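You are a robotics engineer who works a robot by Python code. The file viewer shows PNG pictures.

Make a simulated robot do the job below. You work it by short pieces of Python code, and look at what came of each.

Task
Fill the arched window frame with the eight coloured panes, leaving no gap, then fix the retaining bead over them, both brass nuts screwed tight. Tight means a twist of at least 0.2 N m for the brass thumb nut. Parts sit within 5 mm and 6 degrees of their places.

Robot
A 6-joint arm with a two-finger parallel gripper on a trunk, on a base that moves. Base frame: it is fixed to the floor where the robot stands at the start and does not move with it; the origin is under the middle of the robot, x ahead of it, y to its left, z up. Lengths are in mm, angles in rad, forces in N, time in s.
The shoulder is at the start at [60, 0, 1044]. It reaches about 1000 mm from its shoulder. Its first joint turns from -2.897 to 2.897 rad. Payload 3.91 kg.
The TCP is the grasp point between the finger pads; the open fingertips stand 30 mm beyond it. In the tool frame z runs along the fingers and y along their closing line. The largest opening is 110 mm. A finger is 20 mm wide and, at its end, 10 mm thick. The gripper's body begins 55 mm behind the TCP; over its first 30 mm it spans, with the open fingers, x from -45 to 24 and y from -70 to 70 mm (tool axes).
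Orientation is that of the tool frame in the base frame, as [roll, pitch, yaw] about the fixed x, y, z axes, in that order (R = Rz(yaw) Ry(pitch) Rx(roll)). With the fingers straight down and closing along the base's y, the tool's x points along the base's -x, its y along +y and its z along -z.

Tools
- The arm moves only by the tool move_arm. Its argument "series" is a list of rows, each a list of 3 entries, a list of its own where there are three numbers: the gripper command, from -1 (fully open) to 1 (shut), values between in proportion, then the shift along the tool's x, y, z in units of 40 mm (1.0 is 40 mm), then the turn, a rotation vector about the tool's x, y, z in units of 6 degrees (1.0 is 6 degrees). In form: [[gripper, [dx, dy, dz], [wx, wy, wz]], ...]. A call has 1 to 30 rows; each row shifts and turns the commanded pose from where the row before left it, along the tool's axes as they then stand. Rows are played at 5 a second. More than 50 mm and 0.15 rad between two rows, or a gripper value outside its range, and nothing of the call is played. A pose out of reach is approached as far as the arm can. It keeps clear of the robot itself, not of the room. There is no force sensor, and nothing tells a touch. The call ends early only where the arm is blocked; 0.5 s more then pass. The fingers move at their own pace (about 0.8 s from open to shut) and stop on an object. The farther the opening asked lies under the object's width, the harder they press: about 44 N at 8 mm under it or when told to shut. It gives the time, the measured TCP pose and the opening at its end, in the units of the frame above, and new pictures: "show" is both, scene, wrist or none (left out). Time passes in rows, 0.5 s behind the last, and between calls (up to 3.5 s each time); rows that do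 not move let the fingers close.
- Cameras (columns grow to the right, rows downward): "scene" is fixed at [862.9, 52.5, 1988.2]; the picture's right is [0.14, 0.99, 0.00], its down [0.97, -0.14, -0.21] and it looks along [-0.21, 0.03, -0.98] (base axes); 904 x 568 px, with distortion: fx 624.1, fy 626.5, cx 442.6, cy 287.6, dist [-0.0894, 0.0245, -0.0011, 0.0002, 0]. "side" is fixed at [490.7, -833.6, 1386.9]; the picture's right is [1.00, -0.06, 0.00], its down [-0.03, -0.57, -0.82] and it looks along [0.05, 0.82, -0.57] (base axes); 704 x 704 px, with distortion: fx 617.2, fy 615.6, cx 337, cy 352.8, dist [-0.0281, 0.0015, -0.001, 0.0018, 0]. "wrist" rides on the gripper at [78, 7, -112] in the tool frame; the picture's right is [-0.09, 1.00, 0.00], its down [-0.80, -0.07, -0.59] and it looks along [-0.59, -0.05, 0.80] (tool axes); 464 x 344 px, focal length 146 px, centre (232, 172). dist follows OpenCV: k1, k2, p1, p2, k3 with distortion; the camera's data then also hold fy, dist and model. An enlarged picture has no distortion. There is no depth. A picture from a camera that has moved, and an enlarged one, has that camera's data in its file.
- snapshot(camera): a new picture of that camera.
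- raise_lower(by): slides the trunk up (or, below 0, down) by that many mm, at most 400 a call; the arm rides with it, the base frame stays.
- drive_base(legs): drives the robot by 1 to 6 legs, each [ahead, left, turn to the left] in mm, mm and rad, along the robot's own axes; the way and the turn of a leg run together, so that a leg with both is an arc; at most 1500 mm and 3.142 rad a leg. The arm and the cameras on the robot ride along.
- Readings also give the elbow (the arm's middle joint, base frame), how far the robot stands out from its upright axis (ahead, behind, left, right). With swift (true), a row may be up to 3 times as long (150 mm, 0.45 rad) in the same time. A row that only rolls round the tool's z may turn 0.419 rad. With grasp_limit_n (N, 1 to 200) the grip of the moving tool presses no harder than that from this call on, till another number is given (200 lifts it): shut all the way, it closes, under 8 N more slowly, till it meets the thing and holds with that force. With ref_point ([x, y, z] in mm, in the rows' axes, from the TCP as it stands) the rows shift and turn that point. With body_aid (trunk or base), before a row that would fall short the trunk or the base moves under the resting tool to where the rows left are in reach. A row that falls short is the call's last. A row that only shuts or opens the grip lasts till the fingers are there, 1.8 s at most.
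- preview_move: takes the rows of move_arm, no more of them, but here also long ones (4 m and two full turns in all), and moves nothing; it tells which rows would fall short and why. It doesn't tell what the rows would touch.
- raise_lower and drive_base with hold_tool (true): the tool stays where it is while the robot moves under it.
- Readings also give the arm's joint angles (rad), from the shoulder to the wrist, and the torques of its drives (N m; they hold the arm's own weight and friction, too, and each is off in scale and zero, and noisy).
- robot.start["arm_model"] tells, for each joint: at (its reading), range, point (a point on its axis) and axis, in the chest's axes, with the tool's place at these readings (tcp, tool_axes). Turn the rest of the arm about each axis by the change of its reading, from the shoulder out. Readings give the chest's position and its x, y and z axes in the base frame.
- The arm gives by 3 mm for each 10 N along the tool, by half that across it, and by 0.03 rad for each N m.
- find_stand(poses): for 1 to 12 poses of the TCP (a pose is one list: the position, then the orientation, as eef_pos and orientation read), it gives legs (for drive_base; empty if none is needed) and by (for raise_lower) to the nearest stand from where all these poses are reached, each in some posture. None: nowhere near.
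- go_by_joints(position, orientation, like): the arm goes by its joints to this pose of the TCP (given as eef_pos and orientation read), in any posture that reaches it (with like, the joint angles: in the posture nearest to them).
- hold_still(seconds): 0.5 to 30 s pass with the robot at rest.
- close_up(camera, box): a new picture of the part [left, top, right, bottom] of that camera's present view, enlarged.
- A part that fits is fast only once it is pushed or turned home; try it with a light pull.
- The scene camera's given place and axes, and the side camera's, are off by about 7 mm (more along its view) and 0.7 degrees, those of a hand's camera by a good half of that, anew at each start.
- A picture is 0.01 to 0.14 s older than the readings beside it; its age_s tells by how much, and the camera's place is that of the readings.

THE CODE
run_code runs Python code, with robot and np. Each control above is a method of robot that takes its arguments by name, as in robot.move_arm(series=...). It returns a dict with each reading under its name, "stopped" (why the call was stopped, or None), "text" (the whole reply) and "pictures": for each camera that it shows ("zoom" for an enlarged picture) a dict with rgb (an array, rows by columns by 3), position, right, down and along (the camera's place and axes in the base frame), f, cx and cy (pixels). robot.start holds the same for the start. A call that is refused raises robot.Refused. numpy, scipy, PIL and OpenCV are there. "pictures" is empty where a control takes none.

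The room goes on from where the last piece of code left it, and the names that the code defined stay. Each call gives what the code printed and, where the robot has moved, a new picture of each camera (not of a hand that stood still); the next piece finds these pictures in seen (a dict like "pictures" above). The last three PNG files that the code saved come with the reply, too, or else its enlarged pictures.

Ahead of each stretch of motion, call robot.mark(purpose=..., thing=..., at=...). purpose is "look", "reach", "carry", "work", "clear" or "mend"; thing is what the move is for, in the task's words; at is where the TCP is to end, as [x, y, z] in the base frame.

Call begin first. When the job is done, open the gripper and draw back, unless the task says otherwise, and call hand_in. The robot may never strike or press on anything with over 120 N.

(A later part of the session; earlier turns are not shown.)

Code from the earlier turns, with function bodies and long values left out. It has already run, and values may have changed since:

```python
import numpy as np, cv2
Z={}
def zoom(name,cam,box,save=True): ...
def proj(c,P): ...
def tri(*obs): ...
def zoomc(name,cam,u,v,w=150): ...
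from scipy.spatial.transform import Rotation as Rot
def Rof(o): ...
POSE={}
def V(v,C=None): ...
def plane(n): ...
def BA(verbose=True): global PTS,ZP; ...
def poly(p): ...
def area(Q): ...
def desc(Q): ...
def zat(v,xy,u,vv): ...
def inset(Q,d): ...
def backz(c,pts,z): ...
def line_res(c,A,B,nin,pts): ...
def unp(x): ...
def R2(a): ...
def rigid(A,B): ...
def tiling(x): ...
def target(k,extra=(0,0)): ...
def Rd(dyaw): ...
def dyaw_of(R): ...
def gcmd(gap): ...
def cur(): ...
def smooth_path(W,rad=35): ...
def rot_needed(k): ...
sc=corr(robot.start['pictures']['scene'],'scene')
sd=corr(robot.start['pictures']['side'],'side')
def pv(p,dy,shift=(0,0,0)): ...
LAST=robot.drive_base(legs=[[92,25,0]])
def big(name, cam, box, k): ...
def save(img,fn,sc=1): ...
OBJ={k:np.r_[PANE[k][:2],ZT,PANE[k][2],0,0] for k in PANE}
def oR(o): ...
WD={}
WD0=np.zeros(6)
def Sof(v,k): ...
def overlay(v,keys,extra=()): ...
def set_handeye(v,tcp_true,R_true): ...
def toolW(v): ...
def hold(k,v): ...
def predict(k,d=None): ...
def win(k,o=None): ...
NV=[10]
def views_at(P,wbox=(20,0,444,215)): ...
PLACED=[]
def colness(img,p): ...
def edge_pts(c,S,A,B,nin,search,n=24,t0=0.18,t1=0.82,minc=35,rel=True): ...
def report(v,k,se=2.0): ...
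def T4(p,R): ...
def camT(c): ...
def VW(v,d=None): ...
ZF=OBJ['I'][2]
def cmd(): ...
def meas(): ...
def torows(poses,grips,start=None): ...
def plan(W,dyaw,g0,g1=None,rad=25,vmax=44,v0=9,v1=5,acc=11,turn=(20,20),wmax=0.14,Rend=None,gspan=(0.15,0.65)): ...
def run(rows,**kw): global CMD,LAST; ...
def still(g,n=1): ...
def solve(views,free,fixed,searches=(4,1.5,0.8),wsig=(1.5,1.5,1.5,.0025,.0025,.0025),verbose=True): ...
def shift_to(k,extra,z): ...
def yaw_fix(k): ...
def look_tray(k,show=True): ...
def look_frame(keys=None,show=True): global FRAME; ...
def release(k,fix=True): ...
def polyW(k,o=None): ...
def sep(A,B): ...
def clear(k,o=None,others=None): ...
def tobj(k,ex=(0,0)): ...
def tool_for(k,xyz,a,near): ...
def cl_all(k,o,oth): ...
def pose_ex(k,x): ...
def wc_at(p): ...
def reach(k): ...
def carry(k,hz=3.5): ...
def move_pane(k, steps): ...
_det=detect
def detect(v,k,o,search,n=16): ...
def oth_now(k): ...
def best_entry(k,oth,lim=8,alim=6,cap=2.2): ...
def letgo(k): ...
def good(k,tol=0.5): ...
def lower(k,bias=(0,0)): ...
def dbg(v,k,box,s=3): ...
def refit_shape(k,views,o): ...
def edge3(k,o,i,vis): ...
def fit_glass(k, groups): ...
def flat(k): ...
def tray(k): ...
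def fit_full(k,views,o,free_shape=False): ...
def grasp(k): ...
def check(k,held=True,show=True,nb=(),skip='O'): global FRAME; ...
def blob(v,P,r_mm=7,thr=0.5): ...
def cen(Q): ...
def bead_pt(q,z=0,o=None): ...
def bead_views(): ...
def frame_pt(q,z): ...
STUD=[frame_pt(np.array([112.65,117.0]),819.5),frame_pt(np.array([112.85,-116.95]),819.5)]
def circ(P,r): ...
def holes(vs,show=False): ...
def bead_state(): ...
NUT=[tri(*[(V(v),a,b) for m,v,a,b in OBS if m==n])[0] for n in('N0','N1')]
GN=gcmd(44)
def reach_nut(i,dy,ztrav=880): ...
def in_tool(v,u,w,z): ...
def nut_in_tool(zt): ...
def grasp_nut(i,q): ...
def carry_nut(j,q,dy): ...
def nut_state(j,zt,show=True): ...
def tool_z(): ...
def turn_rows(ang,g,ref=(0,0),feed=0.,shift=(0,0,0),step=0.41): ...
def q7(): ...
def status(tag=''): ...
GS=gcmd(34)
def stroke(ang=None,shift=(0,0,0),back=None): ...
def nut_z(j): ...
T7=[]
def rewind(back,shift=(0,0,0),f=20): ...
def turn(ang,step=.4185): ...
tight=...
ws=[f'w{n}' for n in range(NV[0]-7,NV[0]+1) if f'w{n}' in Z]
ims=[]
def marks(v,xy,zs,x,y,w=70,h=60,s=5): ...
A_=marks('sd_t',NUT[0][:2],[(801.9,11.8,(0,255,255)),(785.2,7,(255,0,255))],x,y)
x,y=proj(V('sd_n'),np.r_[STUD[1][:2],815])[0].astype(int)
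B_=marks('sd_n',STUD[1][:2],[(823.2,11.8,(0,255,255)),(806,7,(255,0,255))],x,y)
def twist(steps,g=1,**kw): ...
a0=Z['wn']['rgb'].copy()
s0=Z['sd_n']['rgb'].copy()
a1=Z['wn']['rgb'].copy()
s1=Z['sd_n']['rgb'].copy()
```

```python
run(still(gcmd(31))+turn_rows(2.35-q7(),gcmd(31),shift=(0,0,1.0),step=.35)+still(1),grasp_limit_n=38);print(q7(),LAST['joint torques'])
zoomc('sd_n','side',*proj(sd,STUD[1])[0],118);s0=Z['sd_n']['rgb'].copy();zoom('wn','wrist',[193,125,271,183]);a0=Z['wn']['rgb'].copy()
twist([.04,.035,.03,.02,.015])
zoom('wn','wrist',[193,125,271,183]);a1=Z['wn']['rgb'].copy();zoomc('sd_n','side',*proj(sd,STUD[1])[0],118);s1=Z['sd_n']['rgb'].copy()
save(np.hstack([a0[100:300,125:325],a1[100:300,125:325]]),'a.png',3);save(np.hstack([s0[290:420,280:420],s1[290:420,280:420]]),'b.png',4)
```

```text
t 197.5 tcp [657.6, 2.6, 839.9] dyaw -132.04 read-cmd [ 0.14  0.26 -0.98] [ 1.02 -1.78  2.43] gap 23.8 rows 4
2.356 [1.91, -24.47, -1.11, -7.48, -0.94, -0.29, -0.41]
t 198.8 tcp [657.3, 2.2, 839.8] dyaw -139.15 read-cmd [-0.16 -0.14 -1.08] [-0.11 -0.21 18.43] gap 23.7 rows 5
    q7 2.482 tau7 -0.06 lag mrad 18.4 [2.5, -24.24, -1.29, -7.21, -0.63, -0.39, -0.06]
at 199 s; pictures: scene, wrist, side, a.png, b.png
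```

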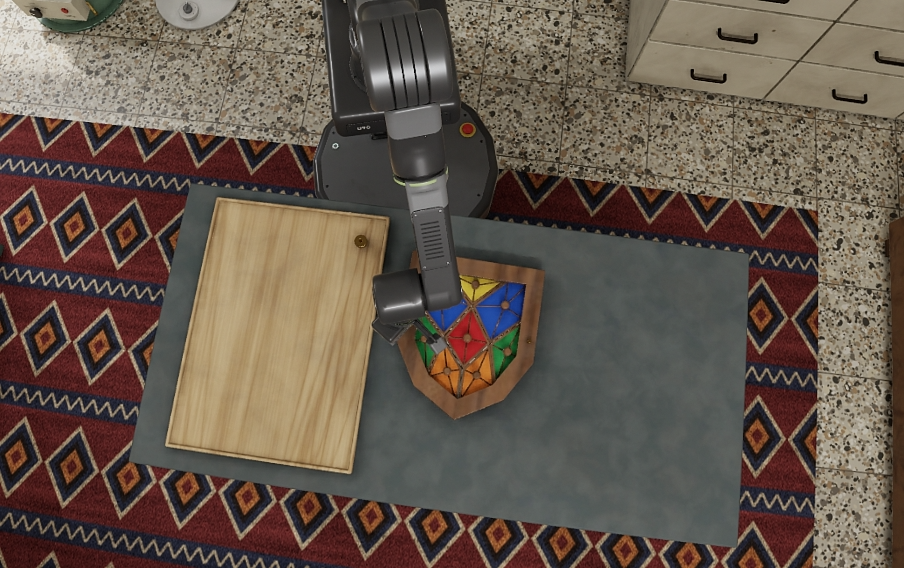

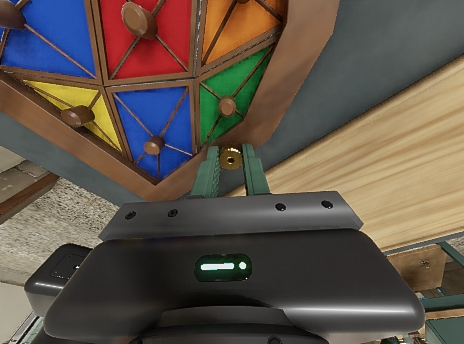

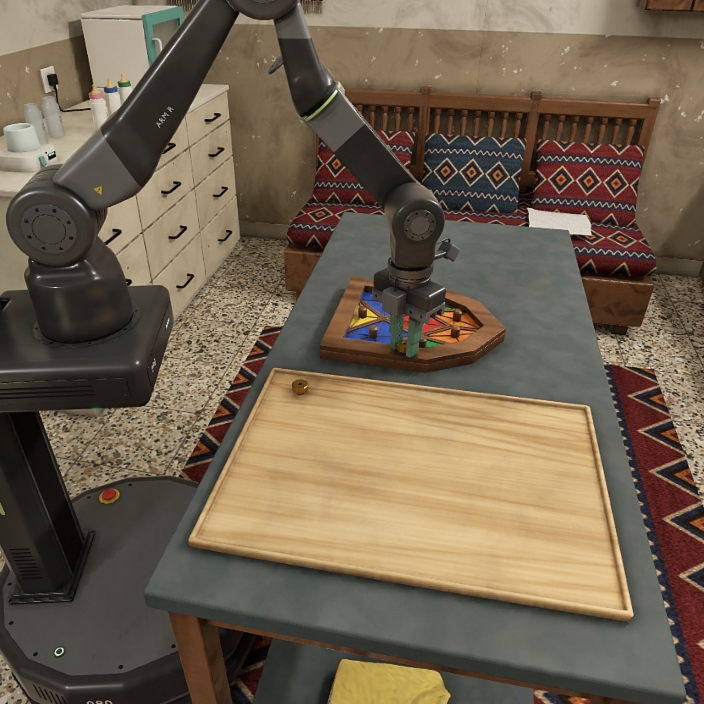

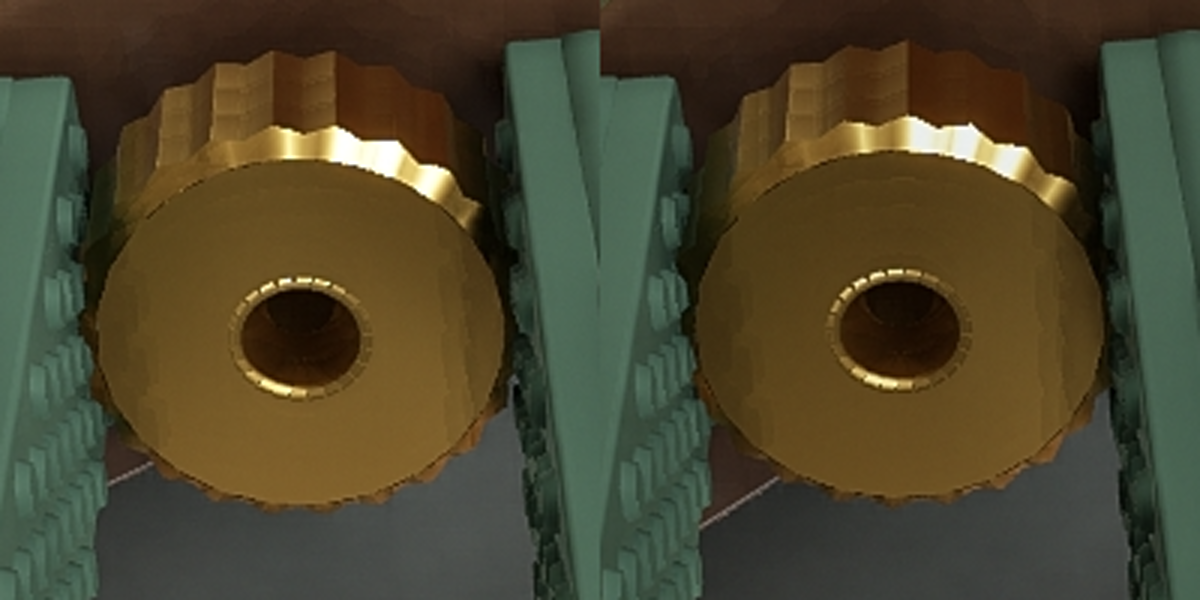

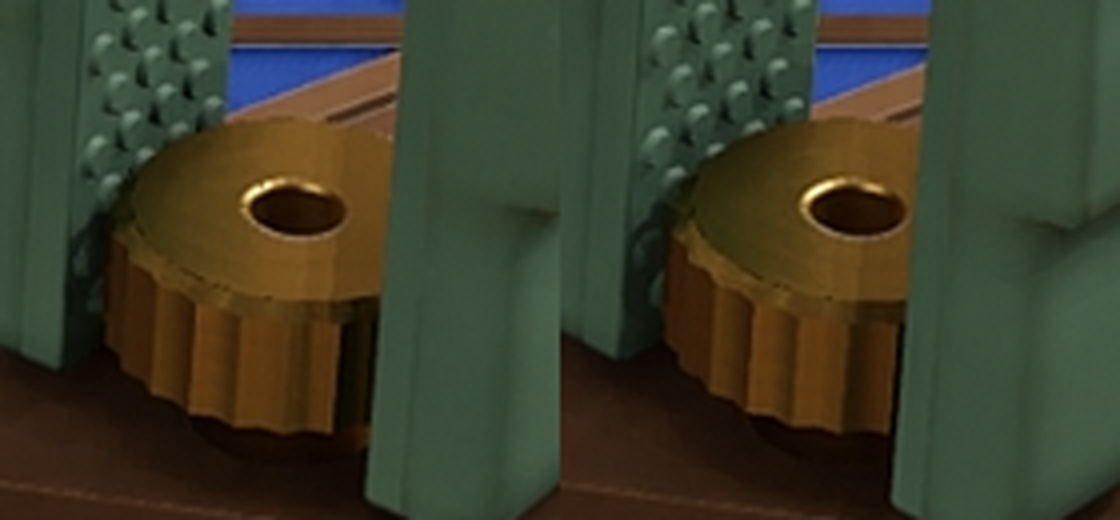

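```python
p,R=cmd();robot.mark(purpose='clear',thing='brass thumb nut',at=[p[0],p[1],p[2]+35]);run(still(GN))
reach_nut(0,20,ztrav=876)
fv=look_frame(show=False)
zoom('wn','wrist',[193,118,271,176]);POSE['wn']=cur();WD.pop('wn',None);zoomc('sd_n','side',300,380,118)
save(Z[fv[1]]['rgb'],'a.png');save(Z['wn']['rgb'],'b.png',1.5);save(Z['sd_n']['rgb'][250:560,180:530],'c.png',1.5)
print(proj(VW('wn'),NUT[0])*1.5,(proj(VW('sd_n'),NUT[0])-[180,250])*1.5,LAST['joint angles'])
```

```text
t 199.6 tcp [659.4, 1.7, 839.6] dyaw -140.24 read-cmd [ 1.94 -0.64 -1.28] [-0.51 -3.14 -0.57] gap 44.4 rows 1
t 204.8 tcp [482.1, -70.0, 840.4] dyaw 20.09 read-cmd [-1.12 -1.6  -1.75] [ 0.75 -3.24  1.53] gap 44.4 rows 24
frame [582.47 145.65] -16.86
   B offset [-1.02  0.91  0.11] top 0.07 tilt [0.04 0.03]
   Y offset [-0.57  0.54  0.25] top 0.29 tilt [0.01 0.27]
   C offset [-0.91 -0.29 -0.05] top 0.09 tilt [0.08 0.01]
   G offset [-0.24  1.05 -0.02] top -0.05 tilt [0.05 0.01]
   H offset [-0.66 -0.08  0.5 ] top -0.21 tilt [-0.02 -0.45]
   O offset [-0.78  1.58  0.18] top 0.25 tilt [-0.07  0.13]
   P offset [ 0.19 -0.03  0.18] top 0.38 tilt [-0.07  0.03]
   R offset [-0.79  0.91  0.7 ] top 0.15 tilt [-0.17  0.18]
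[[338.39 298.07]] [[258.15 185.89]] [0.113, 0.757, 0.0, 1.991, 0.023, 0.4, -0.485]
at 205 s; pictures: scene, wrist, side, a.png, b.png, c.png
```

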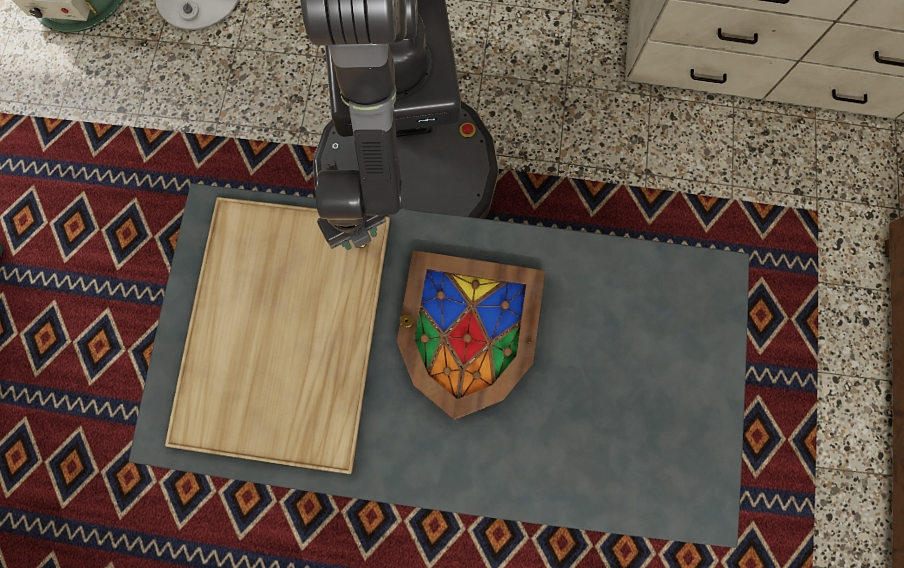

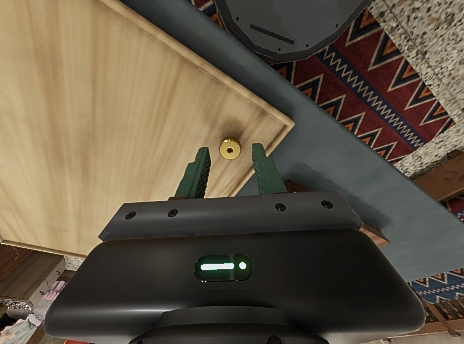

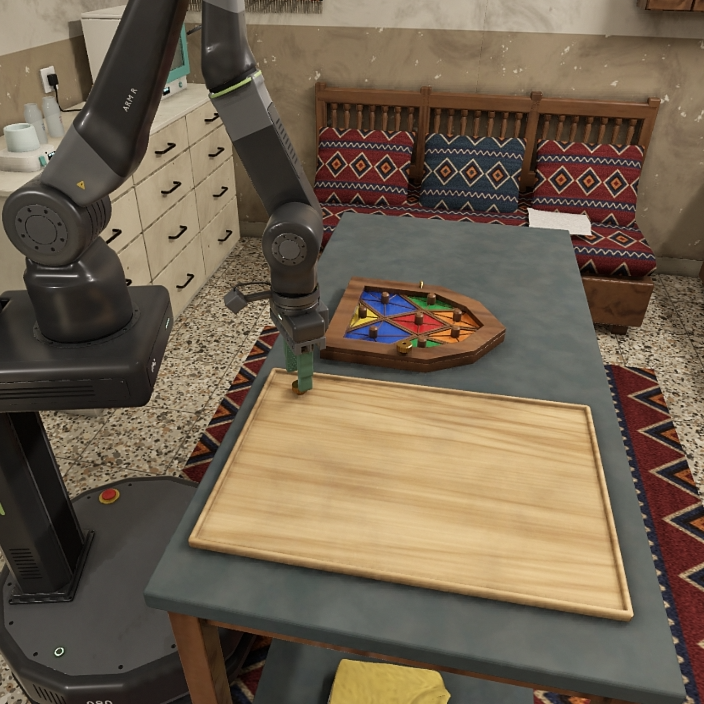

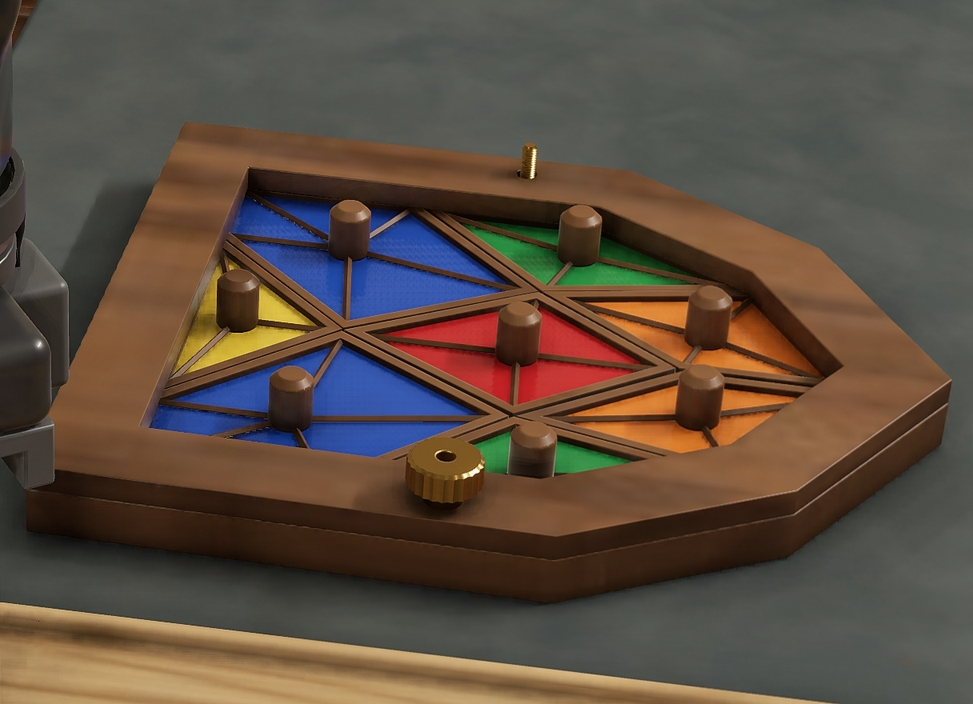

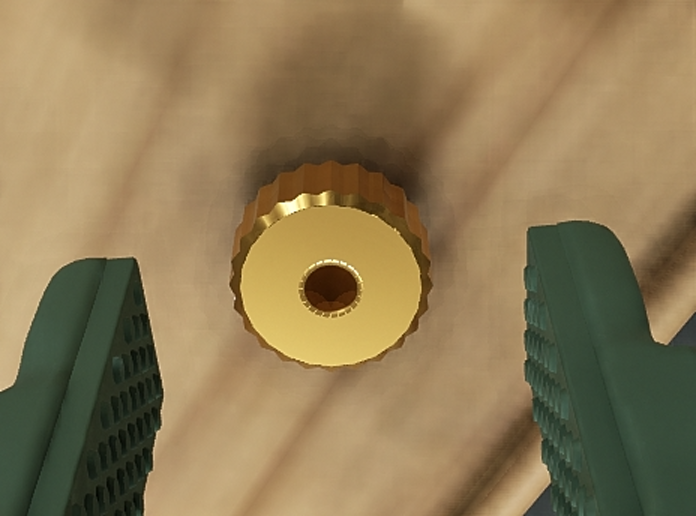

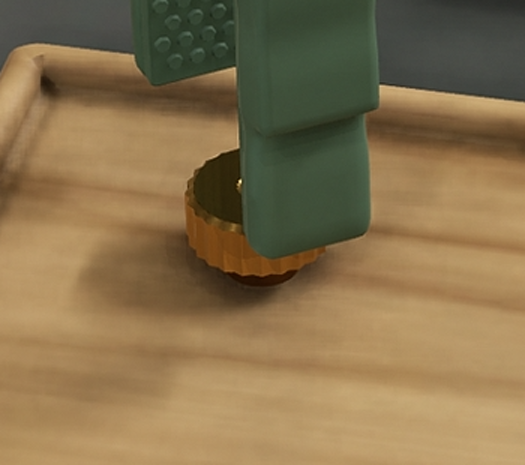

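```python
HID={'B':(2,3),'C':(0,4),'Y':(0,),'G':(0,1),'H':(0,1),'O':(1,),'P':(0,)}
def detect(v,k,o,search,n=16): return [e for e in _det(v,k,o,search,n) if k!='I' and e[2] not in HID.get(k,())]
OLD={'B':(-0.52,0.82,-0.06),'Y':(-0.29,0.2,0.15),'C':(-0.57,-0.94,0.09),'G':(0.37,0.9,0.02),'H':(0.51,-0.95,0.11),'O':(0.1,1.27,0.16),'P':(0.79,-0.73,0.07),'R':(-0.29,0.41,0.65)}
OBJ['I']=np.array([581.63,146.33,ZF,np.radians(-16.76),0,0]);OBJ['F']=OBJ['I'].copy();FRAME=(OBJ['I'][3],OBJ['I'][:2].copy())
for k in PLACED: OBJ[k]=flat(k)
solve(fv,{k:np.array([2,2,.1,.03,.001,.001]) for k in PLACED},[],searches=(1.5,.8),verbose=False)
for k in PLACED: print(k,win(k),'change',win(k)-OLD[k])
zoomc('sc_s','scene',*proj(sc,STUD[0])[0],150);zoomc('sd_s','side',*proj(sd,STUD[0])[0],118)
ims=[]
for v in('sc_s','sd_s'):
    x,y=proj(V(v),STUD[0]-[0,0,5])[0].astype(int);im=cv2.resize(Z[v]['rgb'][y-40:y+40,x-40:x+40],None,fx=7,fy=7,interpolation=cv2.INTER_CUBIC)
    for z in(819.5,806): cv2.polylines(im,[((proj(V(v),circ(np.r_[STUD[0][:2],z],3))-[x-40,y-40])*7).astype(np.int32)],True,(0,255,255),1,cv2.LINE_AA)
    ims.append(im)
save(np.hstack(ims),'a.png')
p,R=meas();zt=p[2]-0.15+0.6-NUT[0][2];q=in_tool('wn',331/1.5,288/1.5,zt);print(q,R.T@(NUT[0]-p-WD0[:3]))
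```

```text
B [ 0.11  0.43 -0.04] change [ 0.63 -0.39  0.02]
Y [0.45 0.12 0.05] change [ 0.74 -0.08 -0.1 ]
C [-0.1  -0.96 -0.01] change [ 0.47 -0.02 -0.1 ]
G [ 0.85  0.38 -0.22] change [ 0.48 -0.52 -0.24]
H [ 1.02 -1.02  0.09] change [ 0.51 -0.07 -0.02]
O [0.43 0.86 0.2 ] change [ 0.33 -0.41  0.04]
P [ 1.27 -0.77 -0.05] change [ 0.48 -0.04 -0.12]
R [0.21 0.28 0.55] change [ 0.5  -0.13 -0.1 ]
[-0.78 -0.96 38.86] [-2.05 -0.13 38.41]
at 205 s; pictures: a.png
```

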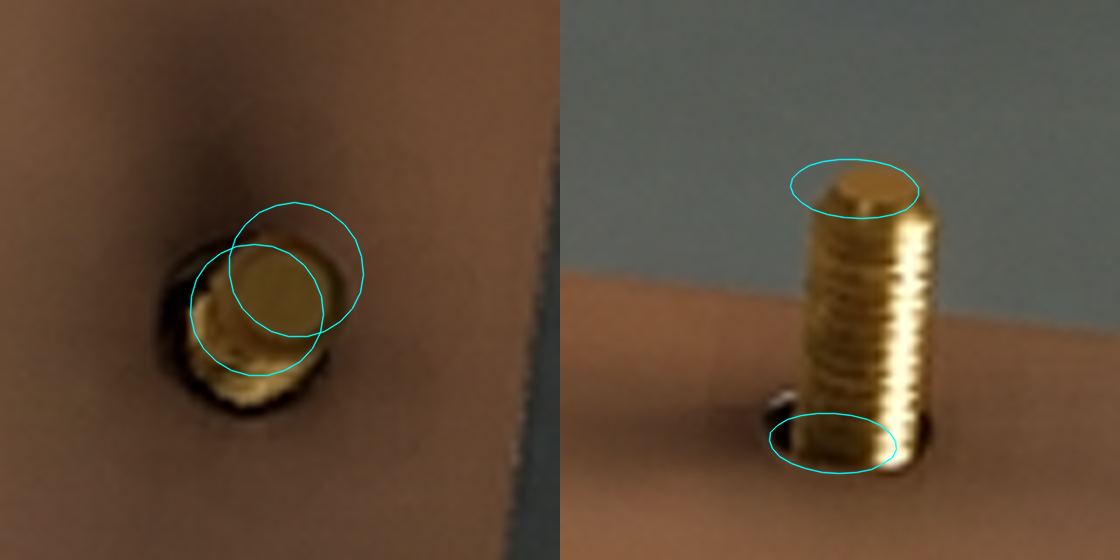

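```python
ob=[]
for v,uv in(('sc_s',(289,296)),('sd_s',(318,186))):
    x,y=proj(V(v),STUD[0]-[0,0,5])[0].astype(int);ob.append((V(v),x-40+uv[0]/7,y-40+uv[1]/7))
P,r=tri(*ob);print(P,r,P-STUD[0]);STUD[0]=np.r_[P[:2],819.5]
q=grasp_nut(0,np.array([-1.0,-.8,38.9]))
if 22<LAST['finger_gap']<26:
    zt=0.5*(q[2]+meas()[0][2]-0.15-NUT[0][2]);q=nut_in_tool(zt);qn=q.copy()
    def carry_nut(j,q,dy):
        t=np.r_[q[:2],q[2]+17.0];g=np.r_[STUD[j][:2],819.8+3]-Rd(dy)@t;e,w=wc_at(g);g=g-e;p,R=cmd()
        robot.mark(purpose='carry',thing='brass thumb nut',at=[g[0],g[1],g[2]-11])
        run(plan([[p[0],p[1],882],[g[0],g[1],882],g],dy,1,rad=[34,12],turn=(20,14),v0=7,v1=3,Rend=-w*[1e-3,1e-3,0]));print(LAST['joint angles'],LAST['joint torques'])
    carry_nut(0,qn,189);top,bot,vs=nut_state(0,zt)
```

```text
[724.3  225.34 819.87] [np.float64(0.09815982026100366), np.float64(0.09815982026094648)] [ 1.06 -0.54  0.37]
t 205.9 tcp [483.7, -68.8, 822.4] dyaw 20.09 read-cmd [-0.56  0.12 -0.85] [-0.44 -5.81  1.53] gap 44.4 rows 3
 nut px 221.0 201.6 [33.  39.4] in tool [-0.97 -0.73 20.68]
t 207.7 tcp [485.7, -71.0, 820.8] dyaw 19.97 read-cmd [ 0.45 -1.61 -2.44] [-2.92  3.93 -0.46] gap 24.7 rows 2
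 nut px 224.4 198.0 [33.2 40.1] in tool [-0.28 -0.08 20.68]
 nut px 224.6 197.9 [33.2 41. ] in tool [ 0.33  0.02 19.67]
t 212.9 tcp [727.5, 225.8, 858.7] dyaw -170.78 read-cmd [ 2.59 -0.78  0.35] [-0.33 -2.31  3.92] gap 24.7 rows 24
[-0.421, 1.038, 0.0, 1.143, 0.014, 0.963, -2.889] [1.79, -28.6, -1.23, -7.76, -0.89, -0.05, -0.32]
  w/B:2,0.24 w/C:2,0.18 w/G:2,0.20 w/H:2,0.16 w/R:4,0.12
   W-read [-0.88  0.05  0.88] [-1.01  0.46  0.27] W-cmd [ 1.71 -0.73  1.23 -1.34 -1.85  4.2 ]
 nut px 224.7 197.3 [31.6 38.2] in tool [ 0.45  0.04 19.67]
 nut top [727.05 225.83 839.91] bottom minus stud tip [2.73 0.44 4.41] tilt [-0.07 -0.16]
at 213 s; pictures: scene, wrist, side, a.png, b.png
```

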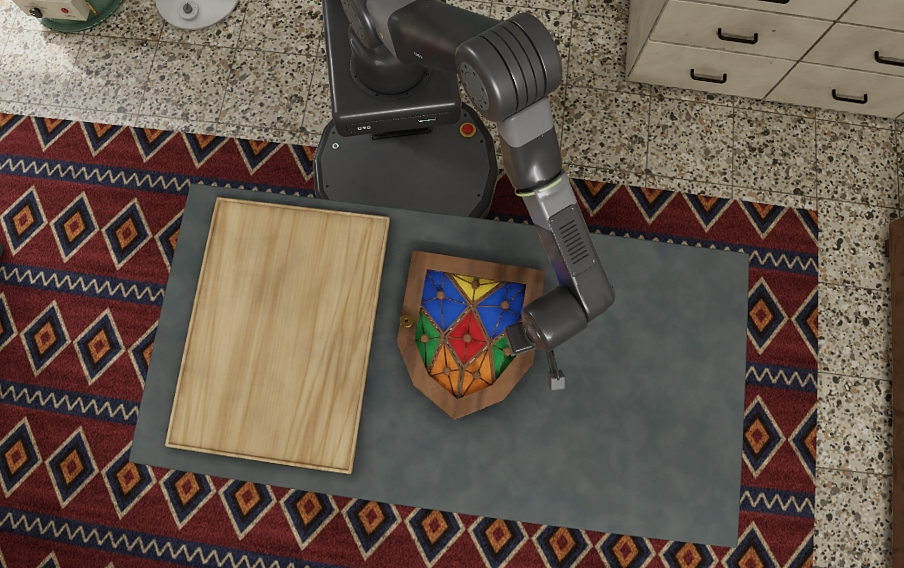

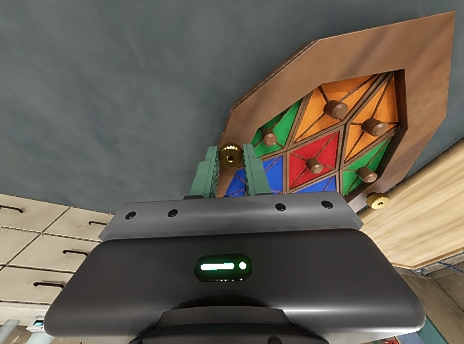

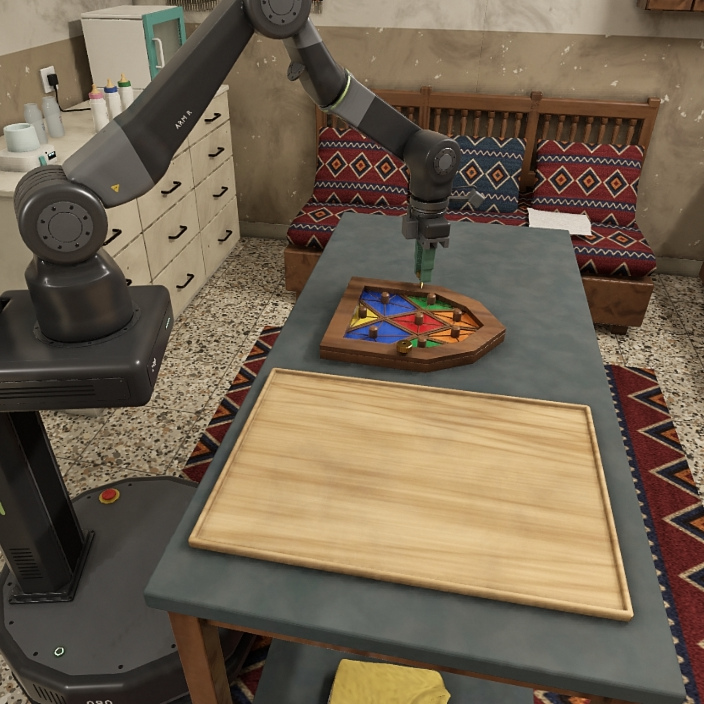

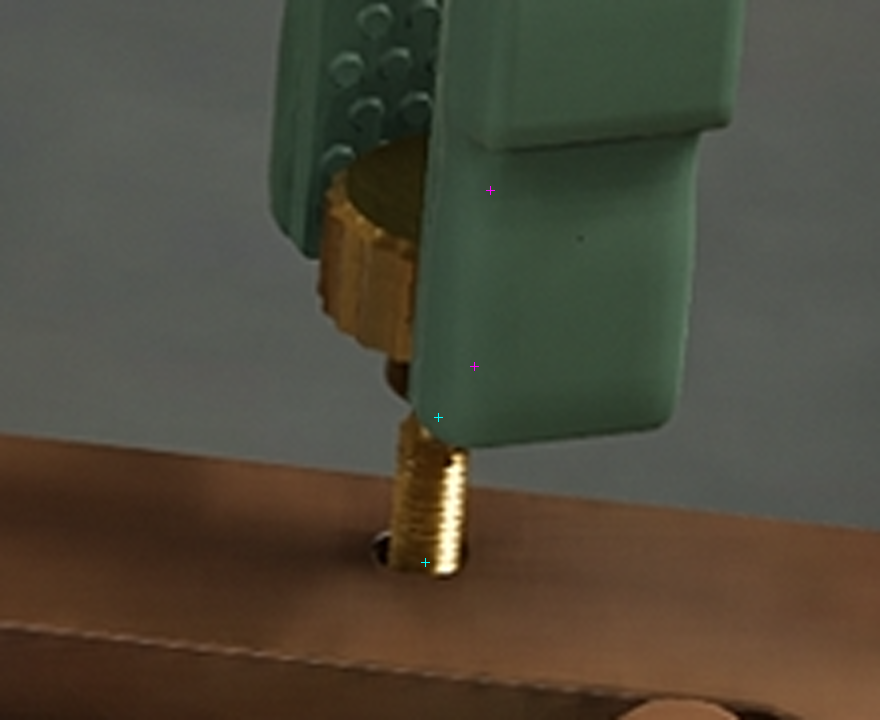

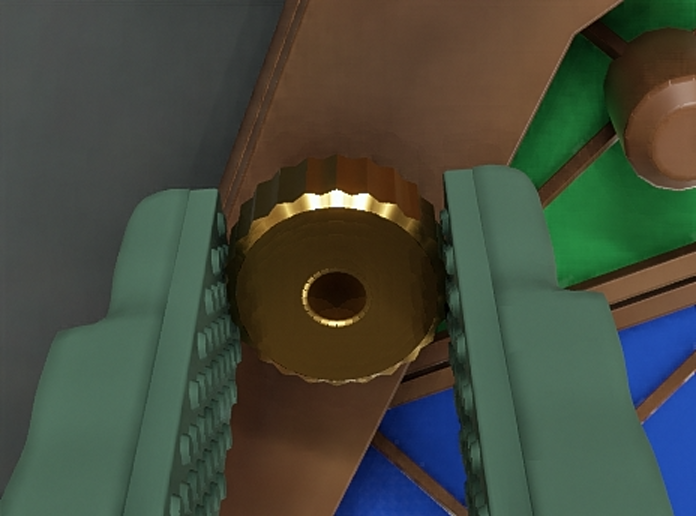

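```python
p,R=cmd();run(torows([(p+[-1.5,-.4,-.8],R),(p+[-2.0,-.5,-1.6],R)],[1,1]));top,bot,vs=nut_state(0,zt)
off=bot-STUD[0]
if np.hypot(off[0],off[1])<0.75:
    p,R=cmd();d=-0.6*np.r_[off[:2],0];dz=top[2]-828.05+1.8
    run(torows([(p+d+[0,0,-dz*f],R) for f in(.12,.28,.46,.64,.8,.92,1)],[1]*7));print(LAST['joint torques']);top,bot,vs=nut_state(0,zt)
```

```text
t 213.6 tcp [724.5, 225.8, 854.9] dyaw -170.89 read-cmd [ 1.59 -0.28 -1.85] [-0.33 -2.31  1.92] gap 24.7 rows 2
  w/B:2,0.19 w/C:2,0.23 w/G:2,0.22 w/H:2,0.15 w/R:4,0.09
   W-read [-0.73 -0.46  2.06] [-1.65  0.77  1.03] W-cmd [ 0.86 -0.74  0.21 -1.98 -1.54  2.96]
 nut px 224.7 197.5 [31.8 38.2] in tool [ 0.42  0.03 19.67]
 nut top [724.16 225.31 837.29] bottom minus stud tip [-0.16 -0.09  1.79] tilt [-0.09 -0.19]
t 215.7 tcp [722.8, 225.0, 848.6] dyaw -170.89 read-cmd [-0.21 -1.14  2.89] [-0.02 -4.29  1.92] gap 24.4 rows 7
[1.52, -26.37, -1.29, -6.8, -0.81, 0.04, -0.37]
  w/B:2,0.15 w/Y:1,2.06 w/C:2,0.31 w/G:2,0.27 w/H:2,0.11 w/R:4,0.12
   W-read [ 1.01  0.49 -0.49] [-0.9  -0.3  -0.25] W-cmd [ 0.8  -0.64  2.4  -0.92 -4.58  1.67]
 nut px 224.7 195.6 [31.5 38.8] in tool [ 0.79  0.06 19.67]
 nut top [724.63 225.51 828.44] bottom minus stud tip [ 0.35  0.13 -7.06] tilt [ 0.09 -0.13]
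at 216 s; pictures: scene, wrist, side, a.png, b.png
```

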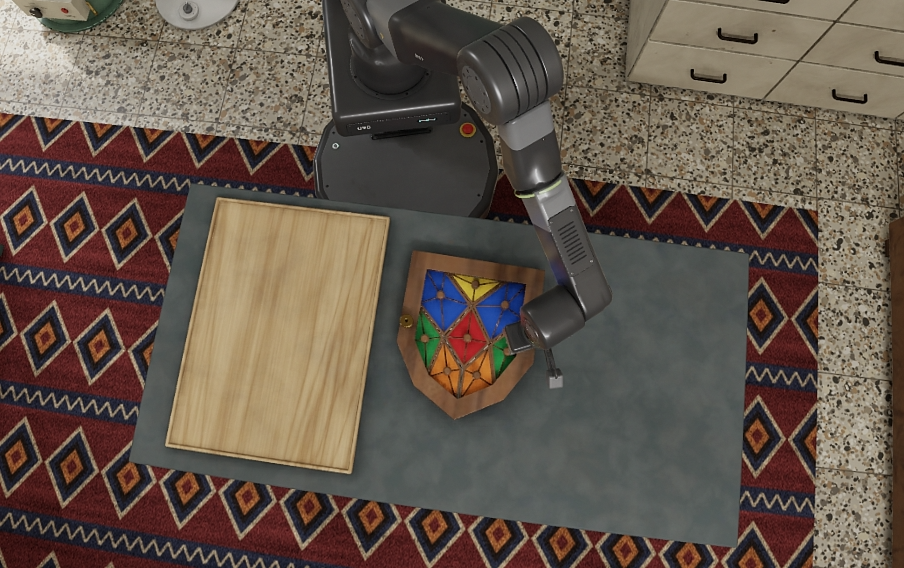

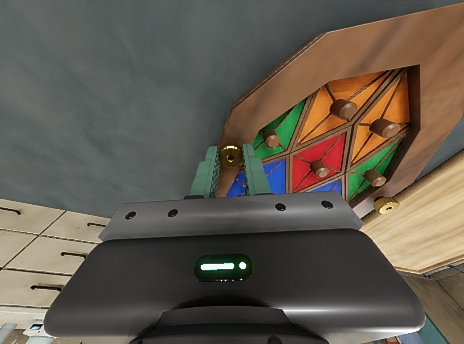

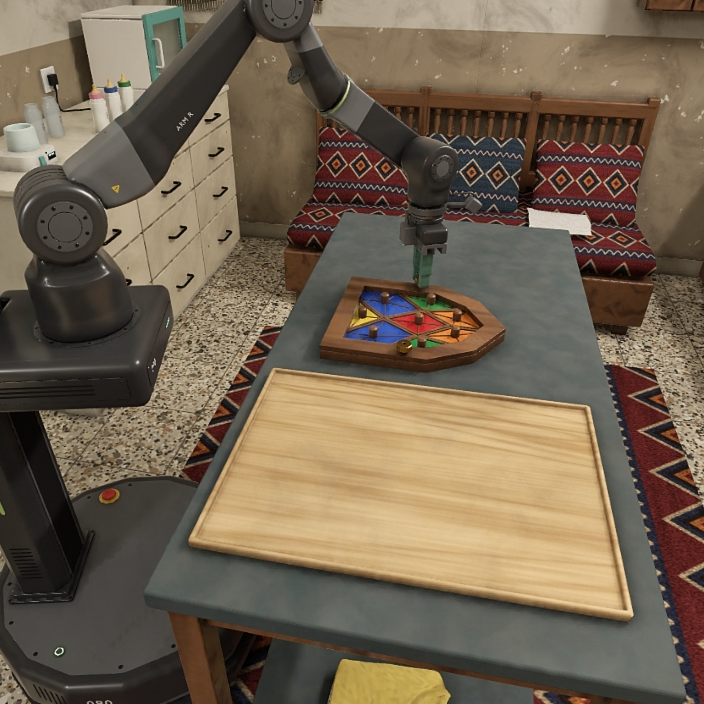

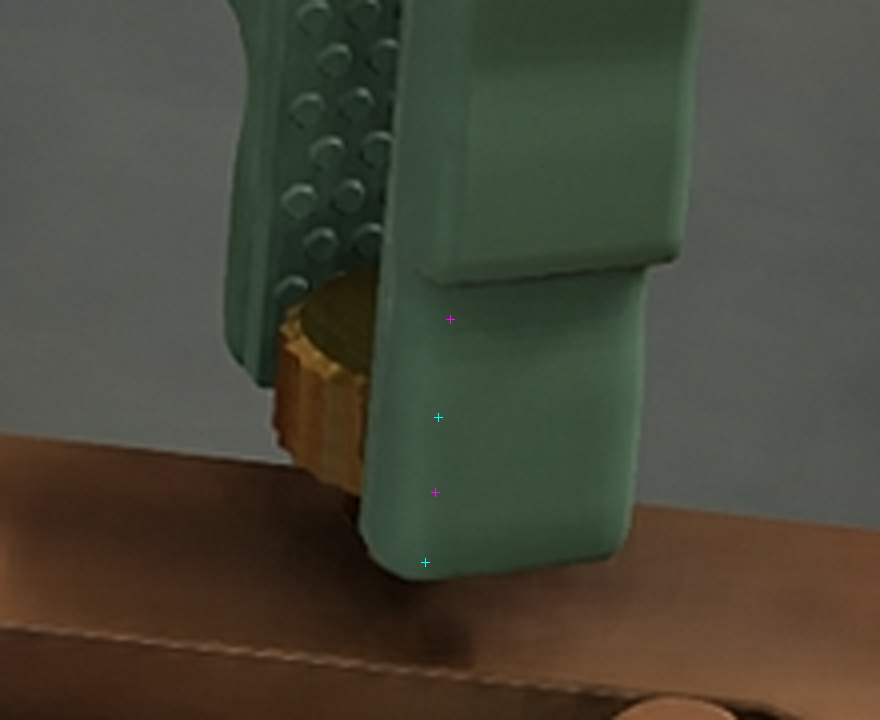

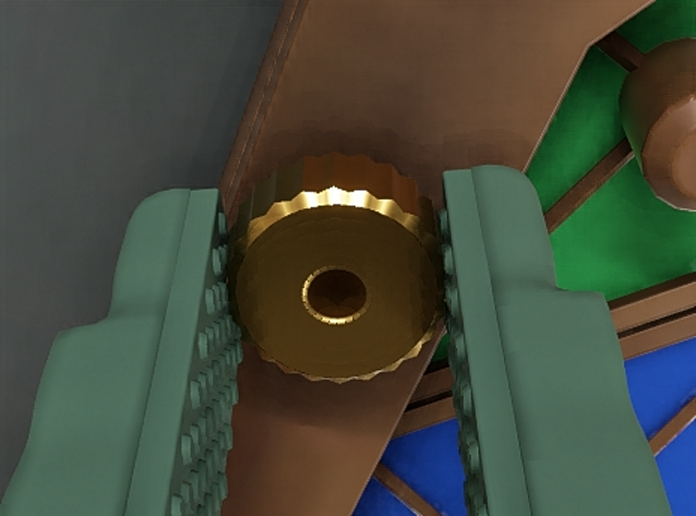

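```python
robot.mark(purpose='work',thing='brass thumb nut',at=[float(STUD[0][0]),float(STUD[0][1]),842.])
z0=toolW(vs[0])[0][2]
run(turn_rows(2.93-q7(),1,ref=(0.7,0),feed=0.6,shift=(0,0,-0.8)));pw,Rw,v=status();print('sank',z0-pw[2]);W2=[vs[0],v]
if z0-pw[2]>0.55:
    p,R=cmd();e=pw-p;sh=R@np.array([0.7,0,0])+[0,0,max(e[2]-0.3,0)*0.7]
    for i in range(3):
        stroke(back=5.85,shift=sh if i==0 else (0,0,0));pw,Rw,v=status();W2.append(v)
        if LAST['stopped'] or LAST['finger_gap']>27: break
def strip(ws,j):
    ims=[]
    for v in ws:
        c=VW(v);x,y=proj(c,np.r_[STUD[j][:2],825])[0].astype(int);im=cv2.resize(Z[v]['rgb'][y-35:y+35,x-20:x+20],None,fx=4,fy=4,interpolation=cv2.INTER_CUBIC)
        for z in(821,823,825,827,829):
            a=(proj(c,np.r_[STUD[j][:2],z])[0]-[x-20,y-35])*4;cv2.line(im,(0,int(a[1])),(22,int(a[1])),(0,255,255),1);cv2.putText(im,str(z)[1:],(130,int(a[1])+4),0,.35,(0,255,255))
        ims.append(im)
    return np.hstack(ims)
def side_nut(j,z):
    zoomc('sd_n','side',*proj(sd,STUD[j])[0],118);x,y=proj(V('sd_n'),np.r_[STUD[j][:2],817])[0].astype(int)
    return (255*(marks('sd_n',STUD[j][:2],[(z,11.8,(0,255,255))],x,y,60,50,6)/255)**.75).astype(np.uint8)
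save(strip(W2,0),'a.png');save(side_nut(0,824.4),'b.png')
```

```text
t 219.2 tcp [724.4, 226.2, 845.5] dyaw -143.96 read-cmd [1.27 0.37 1.19] [ 5.85 -4.76  3.73] gap 23.4 rows 15
    W [724.65 225.83 846.84] W-cmd [ 1.52 -0.01  2.53] q7 2.923 torques [2.5, -25.7, -0.97, -5.24, -0.76, 1.12, -0.35]
sank 1.265157116367277
t 227.2 tcp [725.4, 226.1, 844.8] dyaw -143.96 read-cmd [ 1.7  -0.14 -0.14] [ 2.47 -3.51  3.73] gap 25.3 rows 30
    W [724.59 225.97 845.58] W-cmd [ 0.89 -0.27  0.64] q7 2.925 torques [2.18, -29.06, -1.36, -7.06, -0.95, 0.36, -0.35]
t 235.1 tcp [725.0, 225.7, 844.5] dyaw -144.30 read-cmd [ 1.3  -0.54  0.49] [ 2.79 -9.44 -2.27] gap 23.2 rows 30
    W [724.   225.65 845.35] W-cmd [ 0.31 -0.59  1.34] q7 2.934 torques [1.47, -27.37, -1.01, -5.53, -0.8, 0.94, -0.38]
t 242.8 tcp [723.6, 225.8, 841.9] dyaw -144.13 read-cmd [-0.09 -0.44 -1.18] [ 3.48 -5.24  0.73] gap 25.1 rows 30
    W [724.08 225.49 842.45] W-cmd [ 0.38 -0.75 -0.62] q7 2.927 torques [1.56, -27.37, -1.04, -6.43, -0.74, 0.8, -0.29]
at 243 s; pictures: scene, wrist, side, a.png, b.png
```

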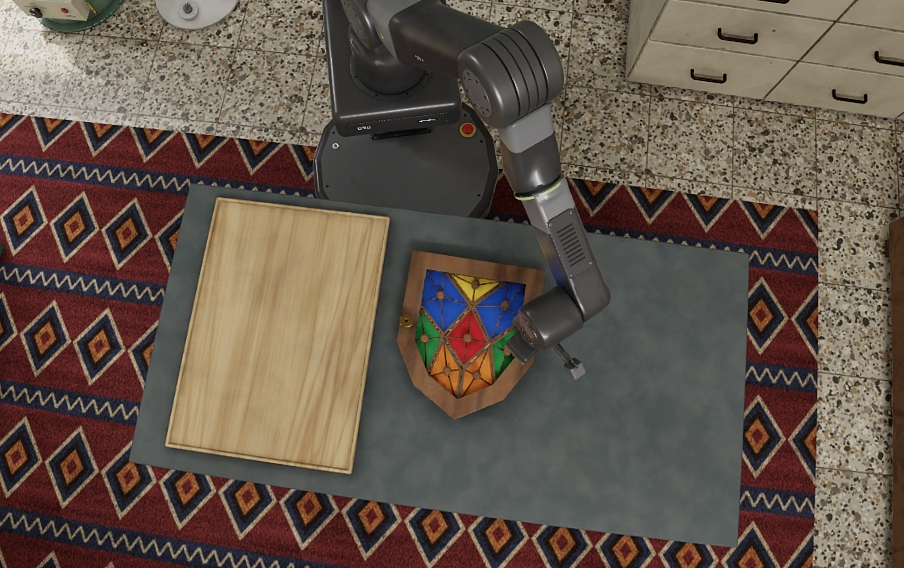

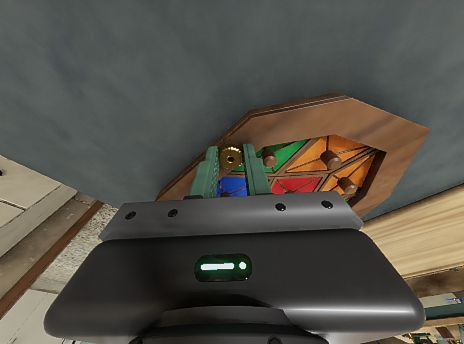

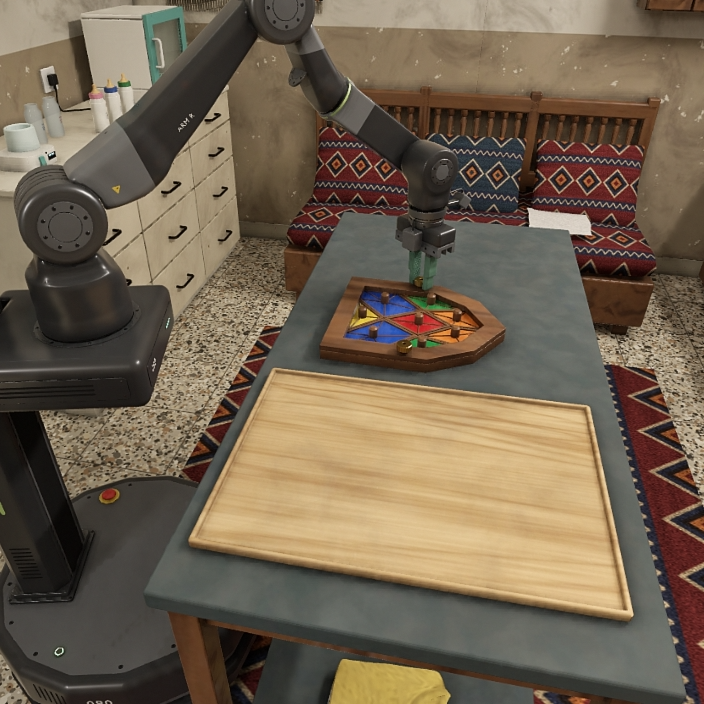

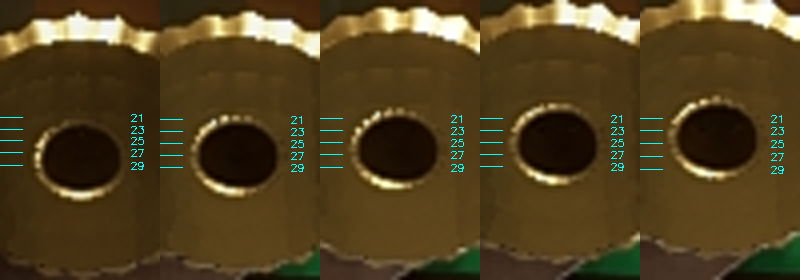

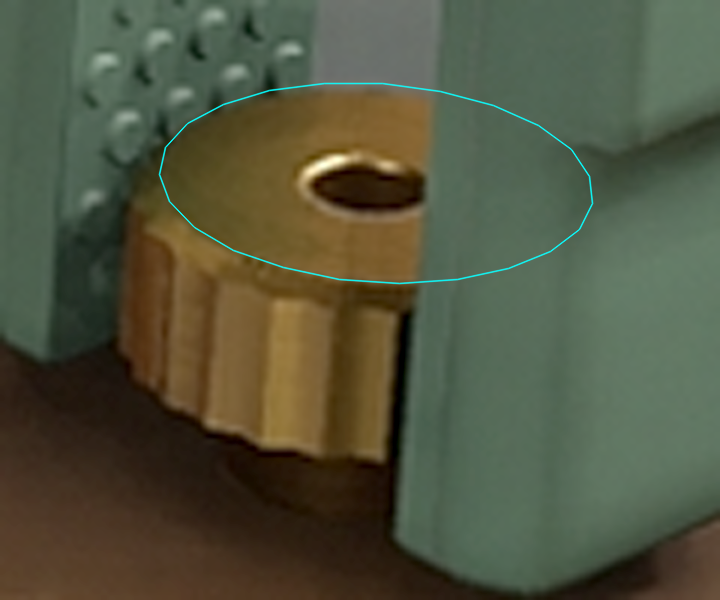

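```python
T7=[]
def turn(ang,steps=None):
    if steps is None: rows=turn_rows(ang-.06,1,feed=ang/(2*np.pi),step=.4185)+[[1,[0,0,0],[0,0,float(a/np.radians(6))]] for a in(.06,)]
    else: rows=[[1,[0,0,0],[0,0,float(a/np.radians(6))]] for a in steps]
    run(rows);err=Rot.from_matrix(meas()[1]@cmd()[1].T).as_rotvec()[2]*1e3
    zoom('wn','wrist',[193,125,271,183]);T7.append(Z['wn']['rgb'][90:280,130:320].copy())
    print('    q7',q7(),'tau7',LAST['joint torques'][6],'lag mrad %.1f'%err,LAST['joint torques']);return err
rewind(5.855,shift=(0,0,.3),f=38);g0=LAST['finger_gap'];zoom('wn','wrist',[193,125,271,183]);T7.append(Z['wn']['rgb'][90:280,130:320].copy());print(q7(),LAST['joint torques'])
hit=False
for a in (2.9,.9,.9,.58,.55):
    err=turn(a)
    if err>11 or abs(LAST['finger_gap']-g0)>0.55 or LAST['stopped']: hit=True;break
print(hit);pw,Rw,v=status();W2.append(v);save(np.hstack(T7),'a.png');save(side_nut(0,823.4),'b.png')
```

```text
t 247.1 tcp [724.4, 226.4, 842.5] dyaw -168.71 read-cmd [ 0.71  0.16 -0.88] [-0.17 -3.36 -0.08] gap 24.0 rows 16
-2.927 [2.36, -27.92, -1.26, -8.64, -1.13, -0.29, -0.39]
t 249.0 tcp [725.7, 224.8, 842.3] dyaw 25.42 read-cmd [ 2.01 -1.44 -0.62] [ 4.17 -2.84  4.92] gap 23.7 rows 8
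    q7 -0.033 tau7 -0.11 lag mrad 4.9 [2.23, -26.27, -1.13, -6.1, -0.73, 0.34, -0.11]
t 250.3 tcp [725.7, 224.3, 842.2] dyaw -26.05 read-cmd [ 2.01 -1.94 -0.57] [ 0.43 -3.68  6.74] gap 23.7 rows 4
    q7 0.867 tau7 0.02 lag mrad 6.7 [1.44, -26.55, -1.18, -5.38, -0.14, 0.67, 0.02]
t 251.3 tcp [725.2, 224.8, 841.8] dyaw -77.56 read-cmd [ 1.51 -1.44 -0.83] [-1.86 -2.12  7.74] gap 24.3 rows 4
    q7 1.77 tau7 -0.3 lag mrad 7.7 [1.92, -27.79, -1.07, -6.34, -0.8, 0.41, -0.3]
t 252.3 tcp [725.0, 226.1, 842.3] dyaw -110.16 read-cmd [ 1.31 -0.14 -0.24] [ 0.28 -3.24 18.74] gap 23.3 rows 3
    q7 2.339 tau7 0.1 lag mrad 18.7 [2.15, -27.79, -1.19, -6.91, -0.43, 0.44, 0.1]
True
    W [724.09 225.09 842.06] W-cmd [ 0.4  -1.15 -0.47] q7 2.339 torques [2.15, -27.79, -1.19, -6.91, -0.43, 0.44, 0.1]
at 252 s; pictures: scene, wrist, side, a.png, b.png
```

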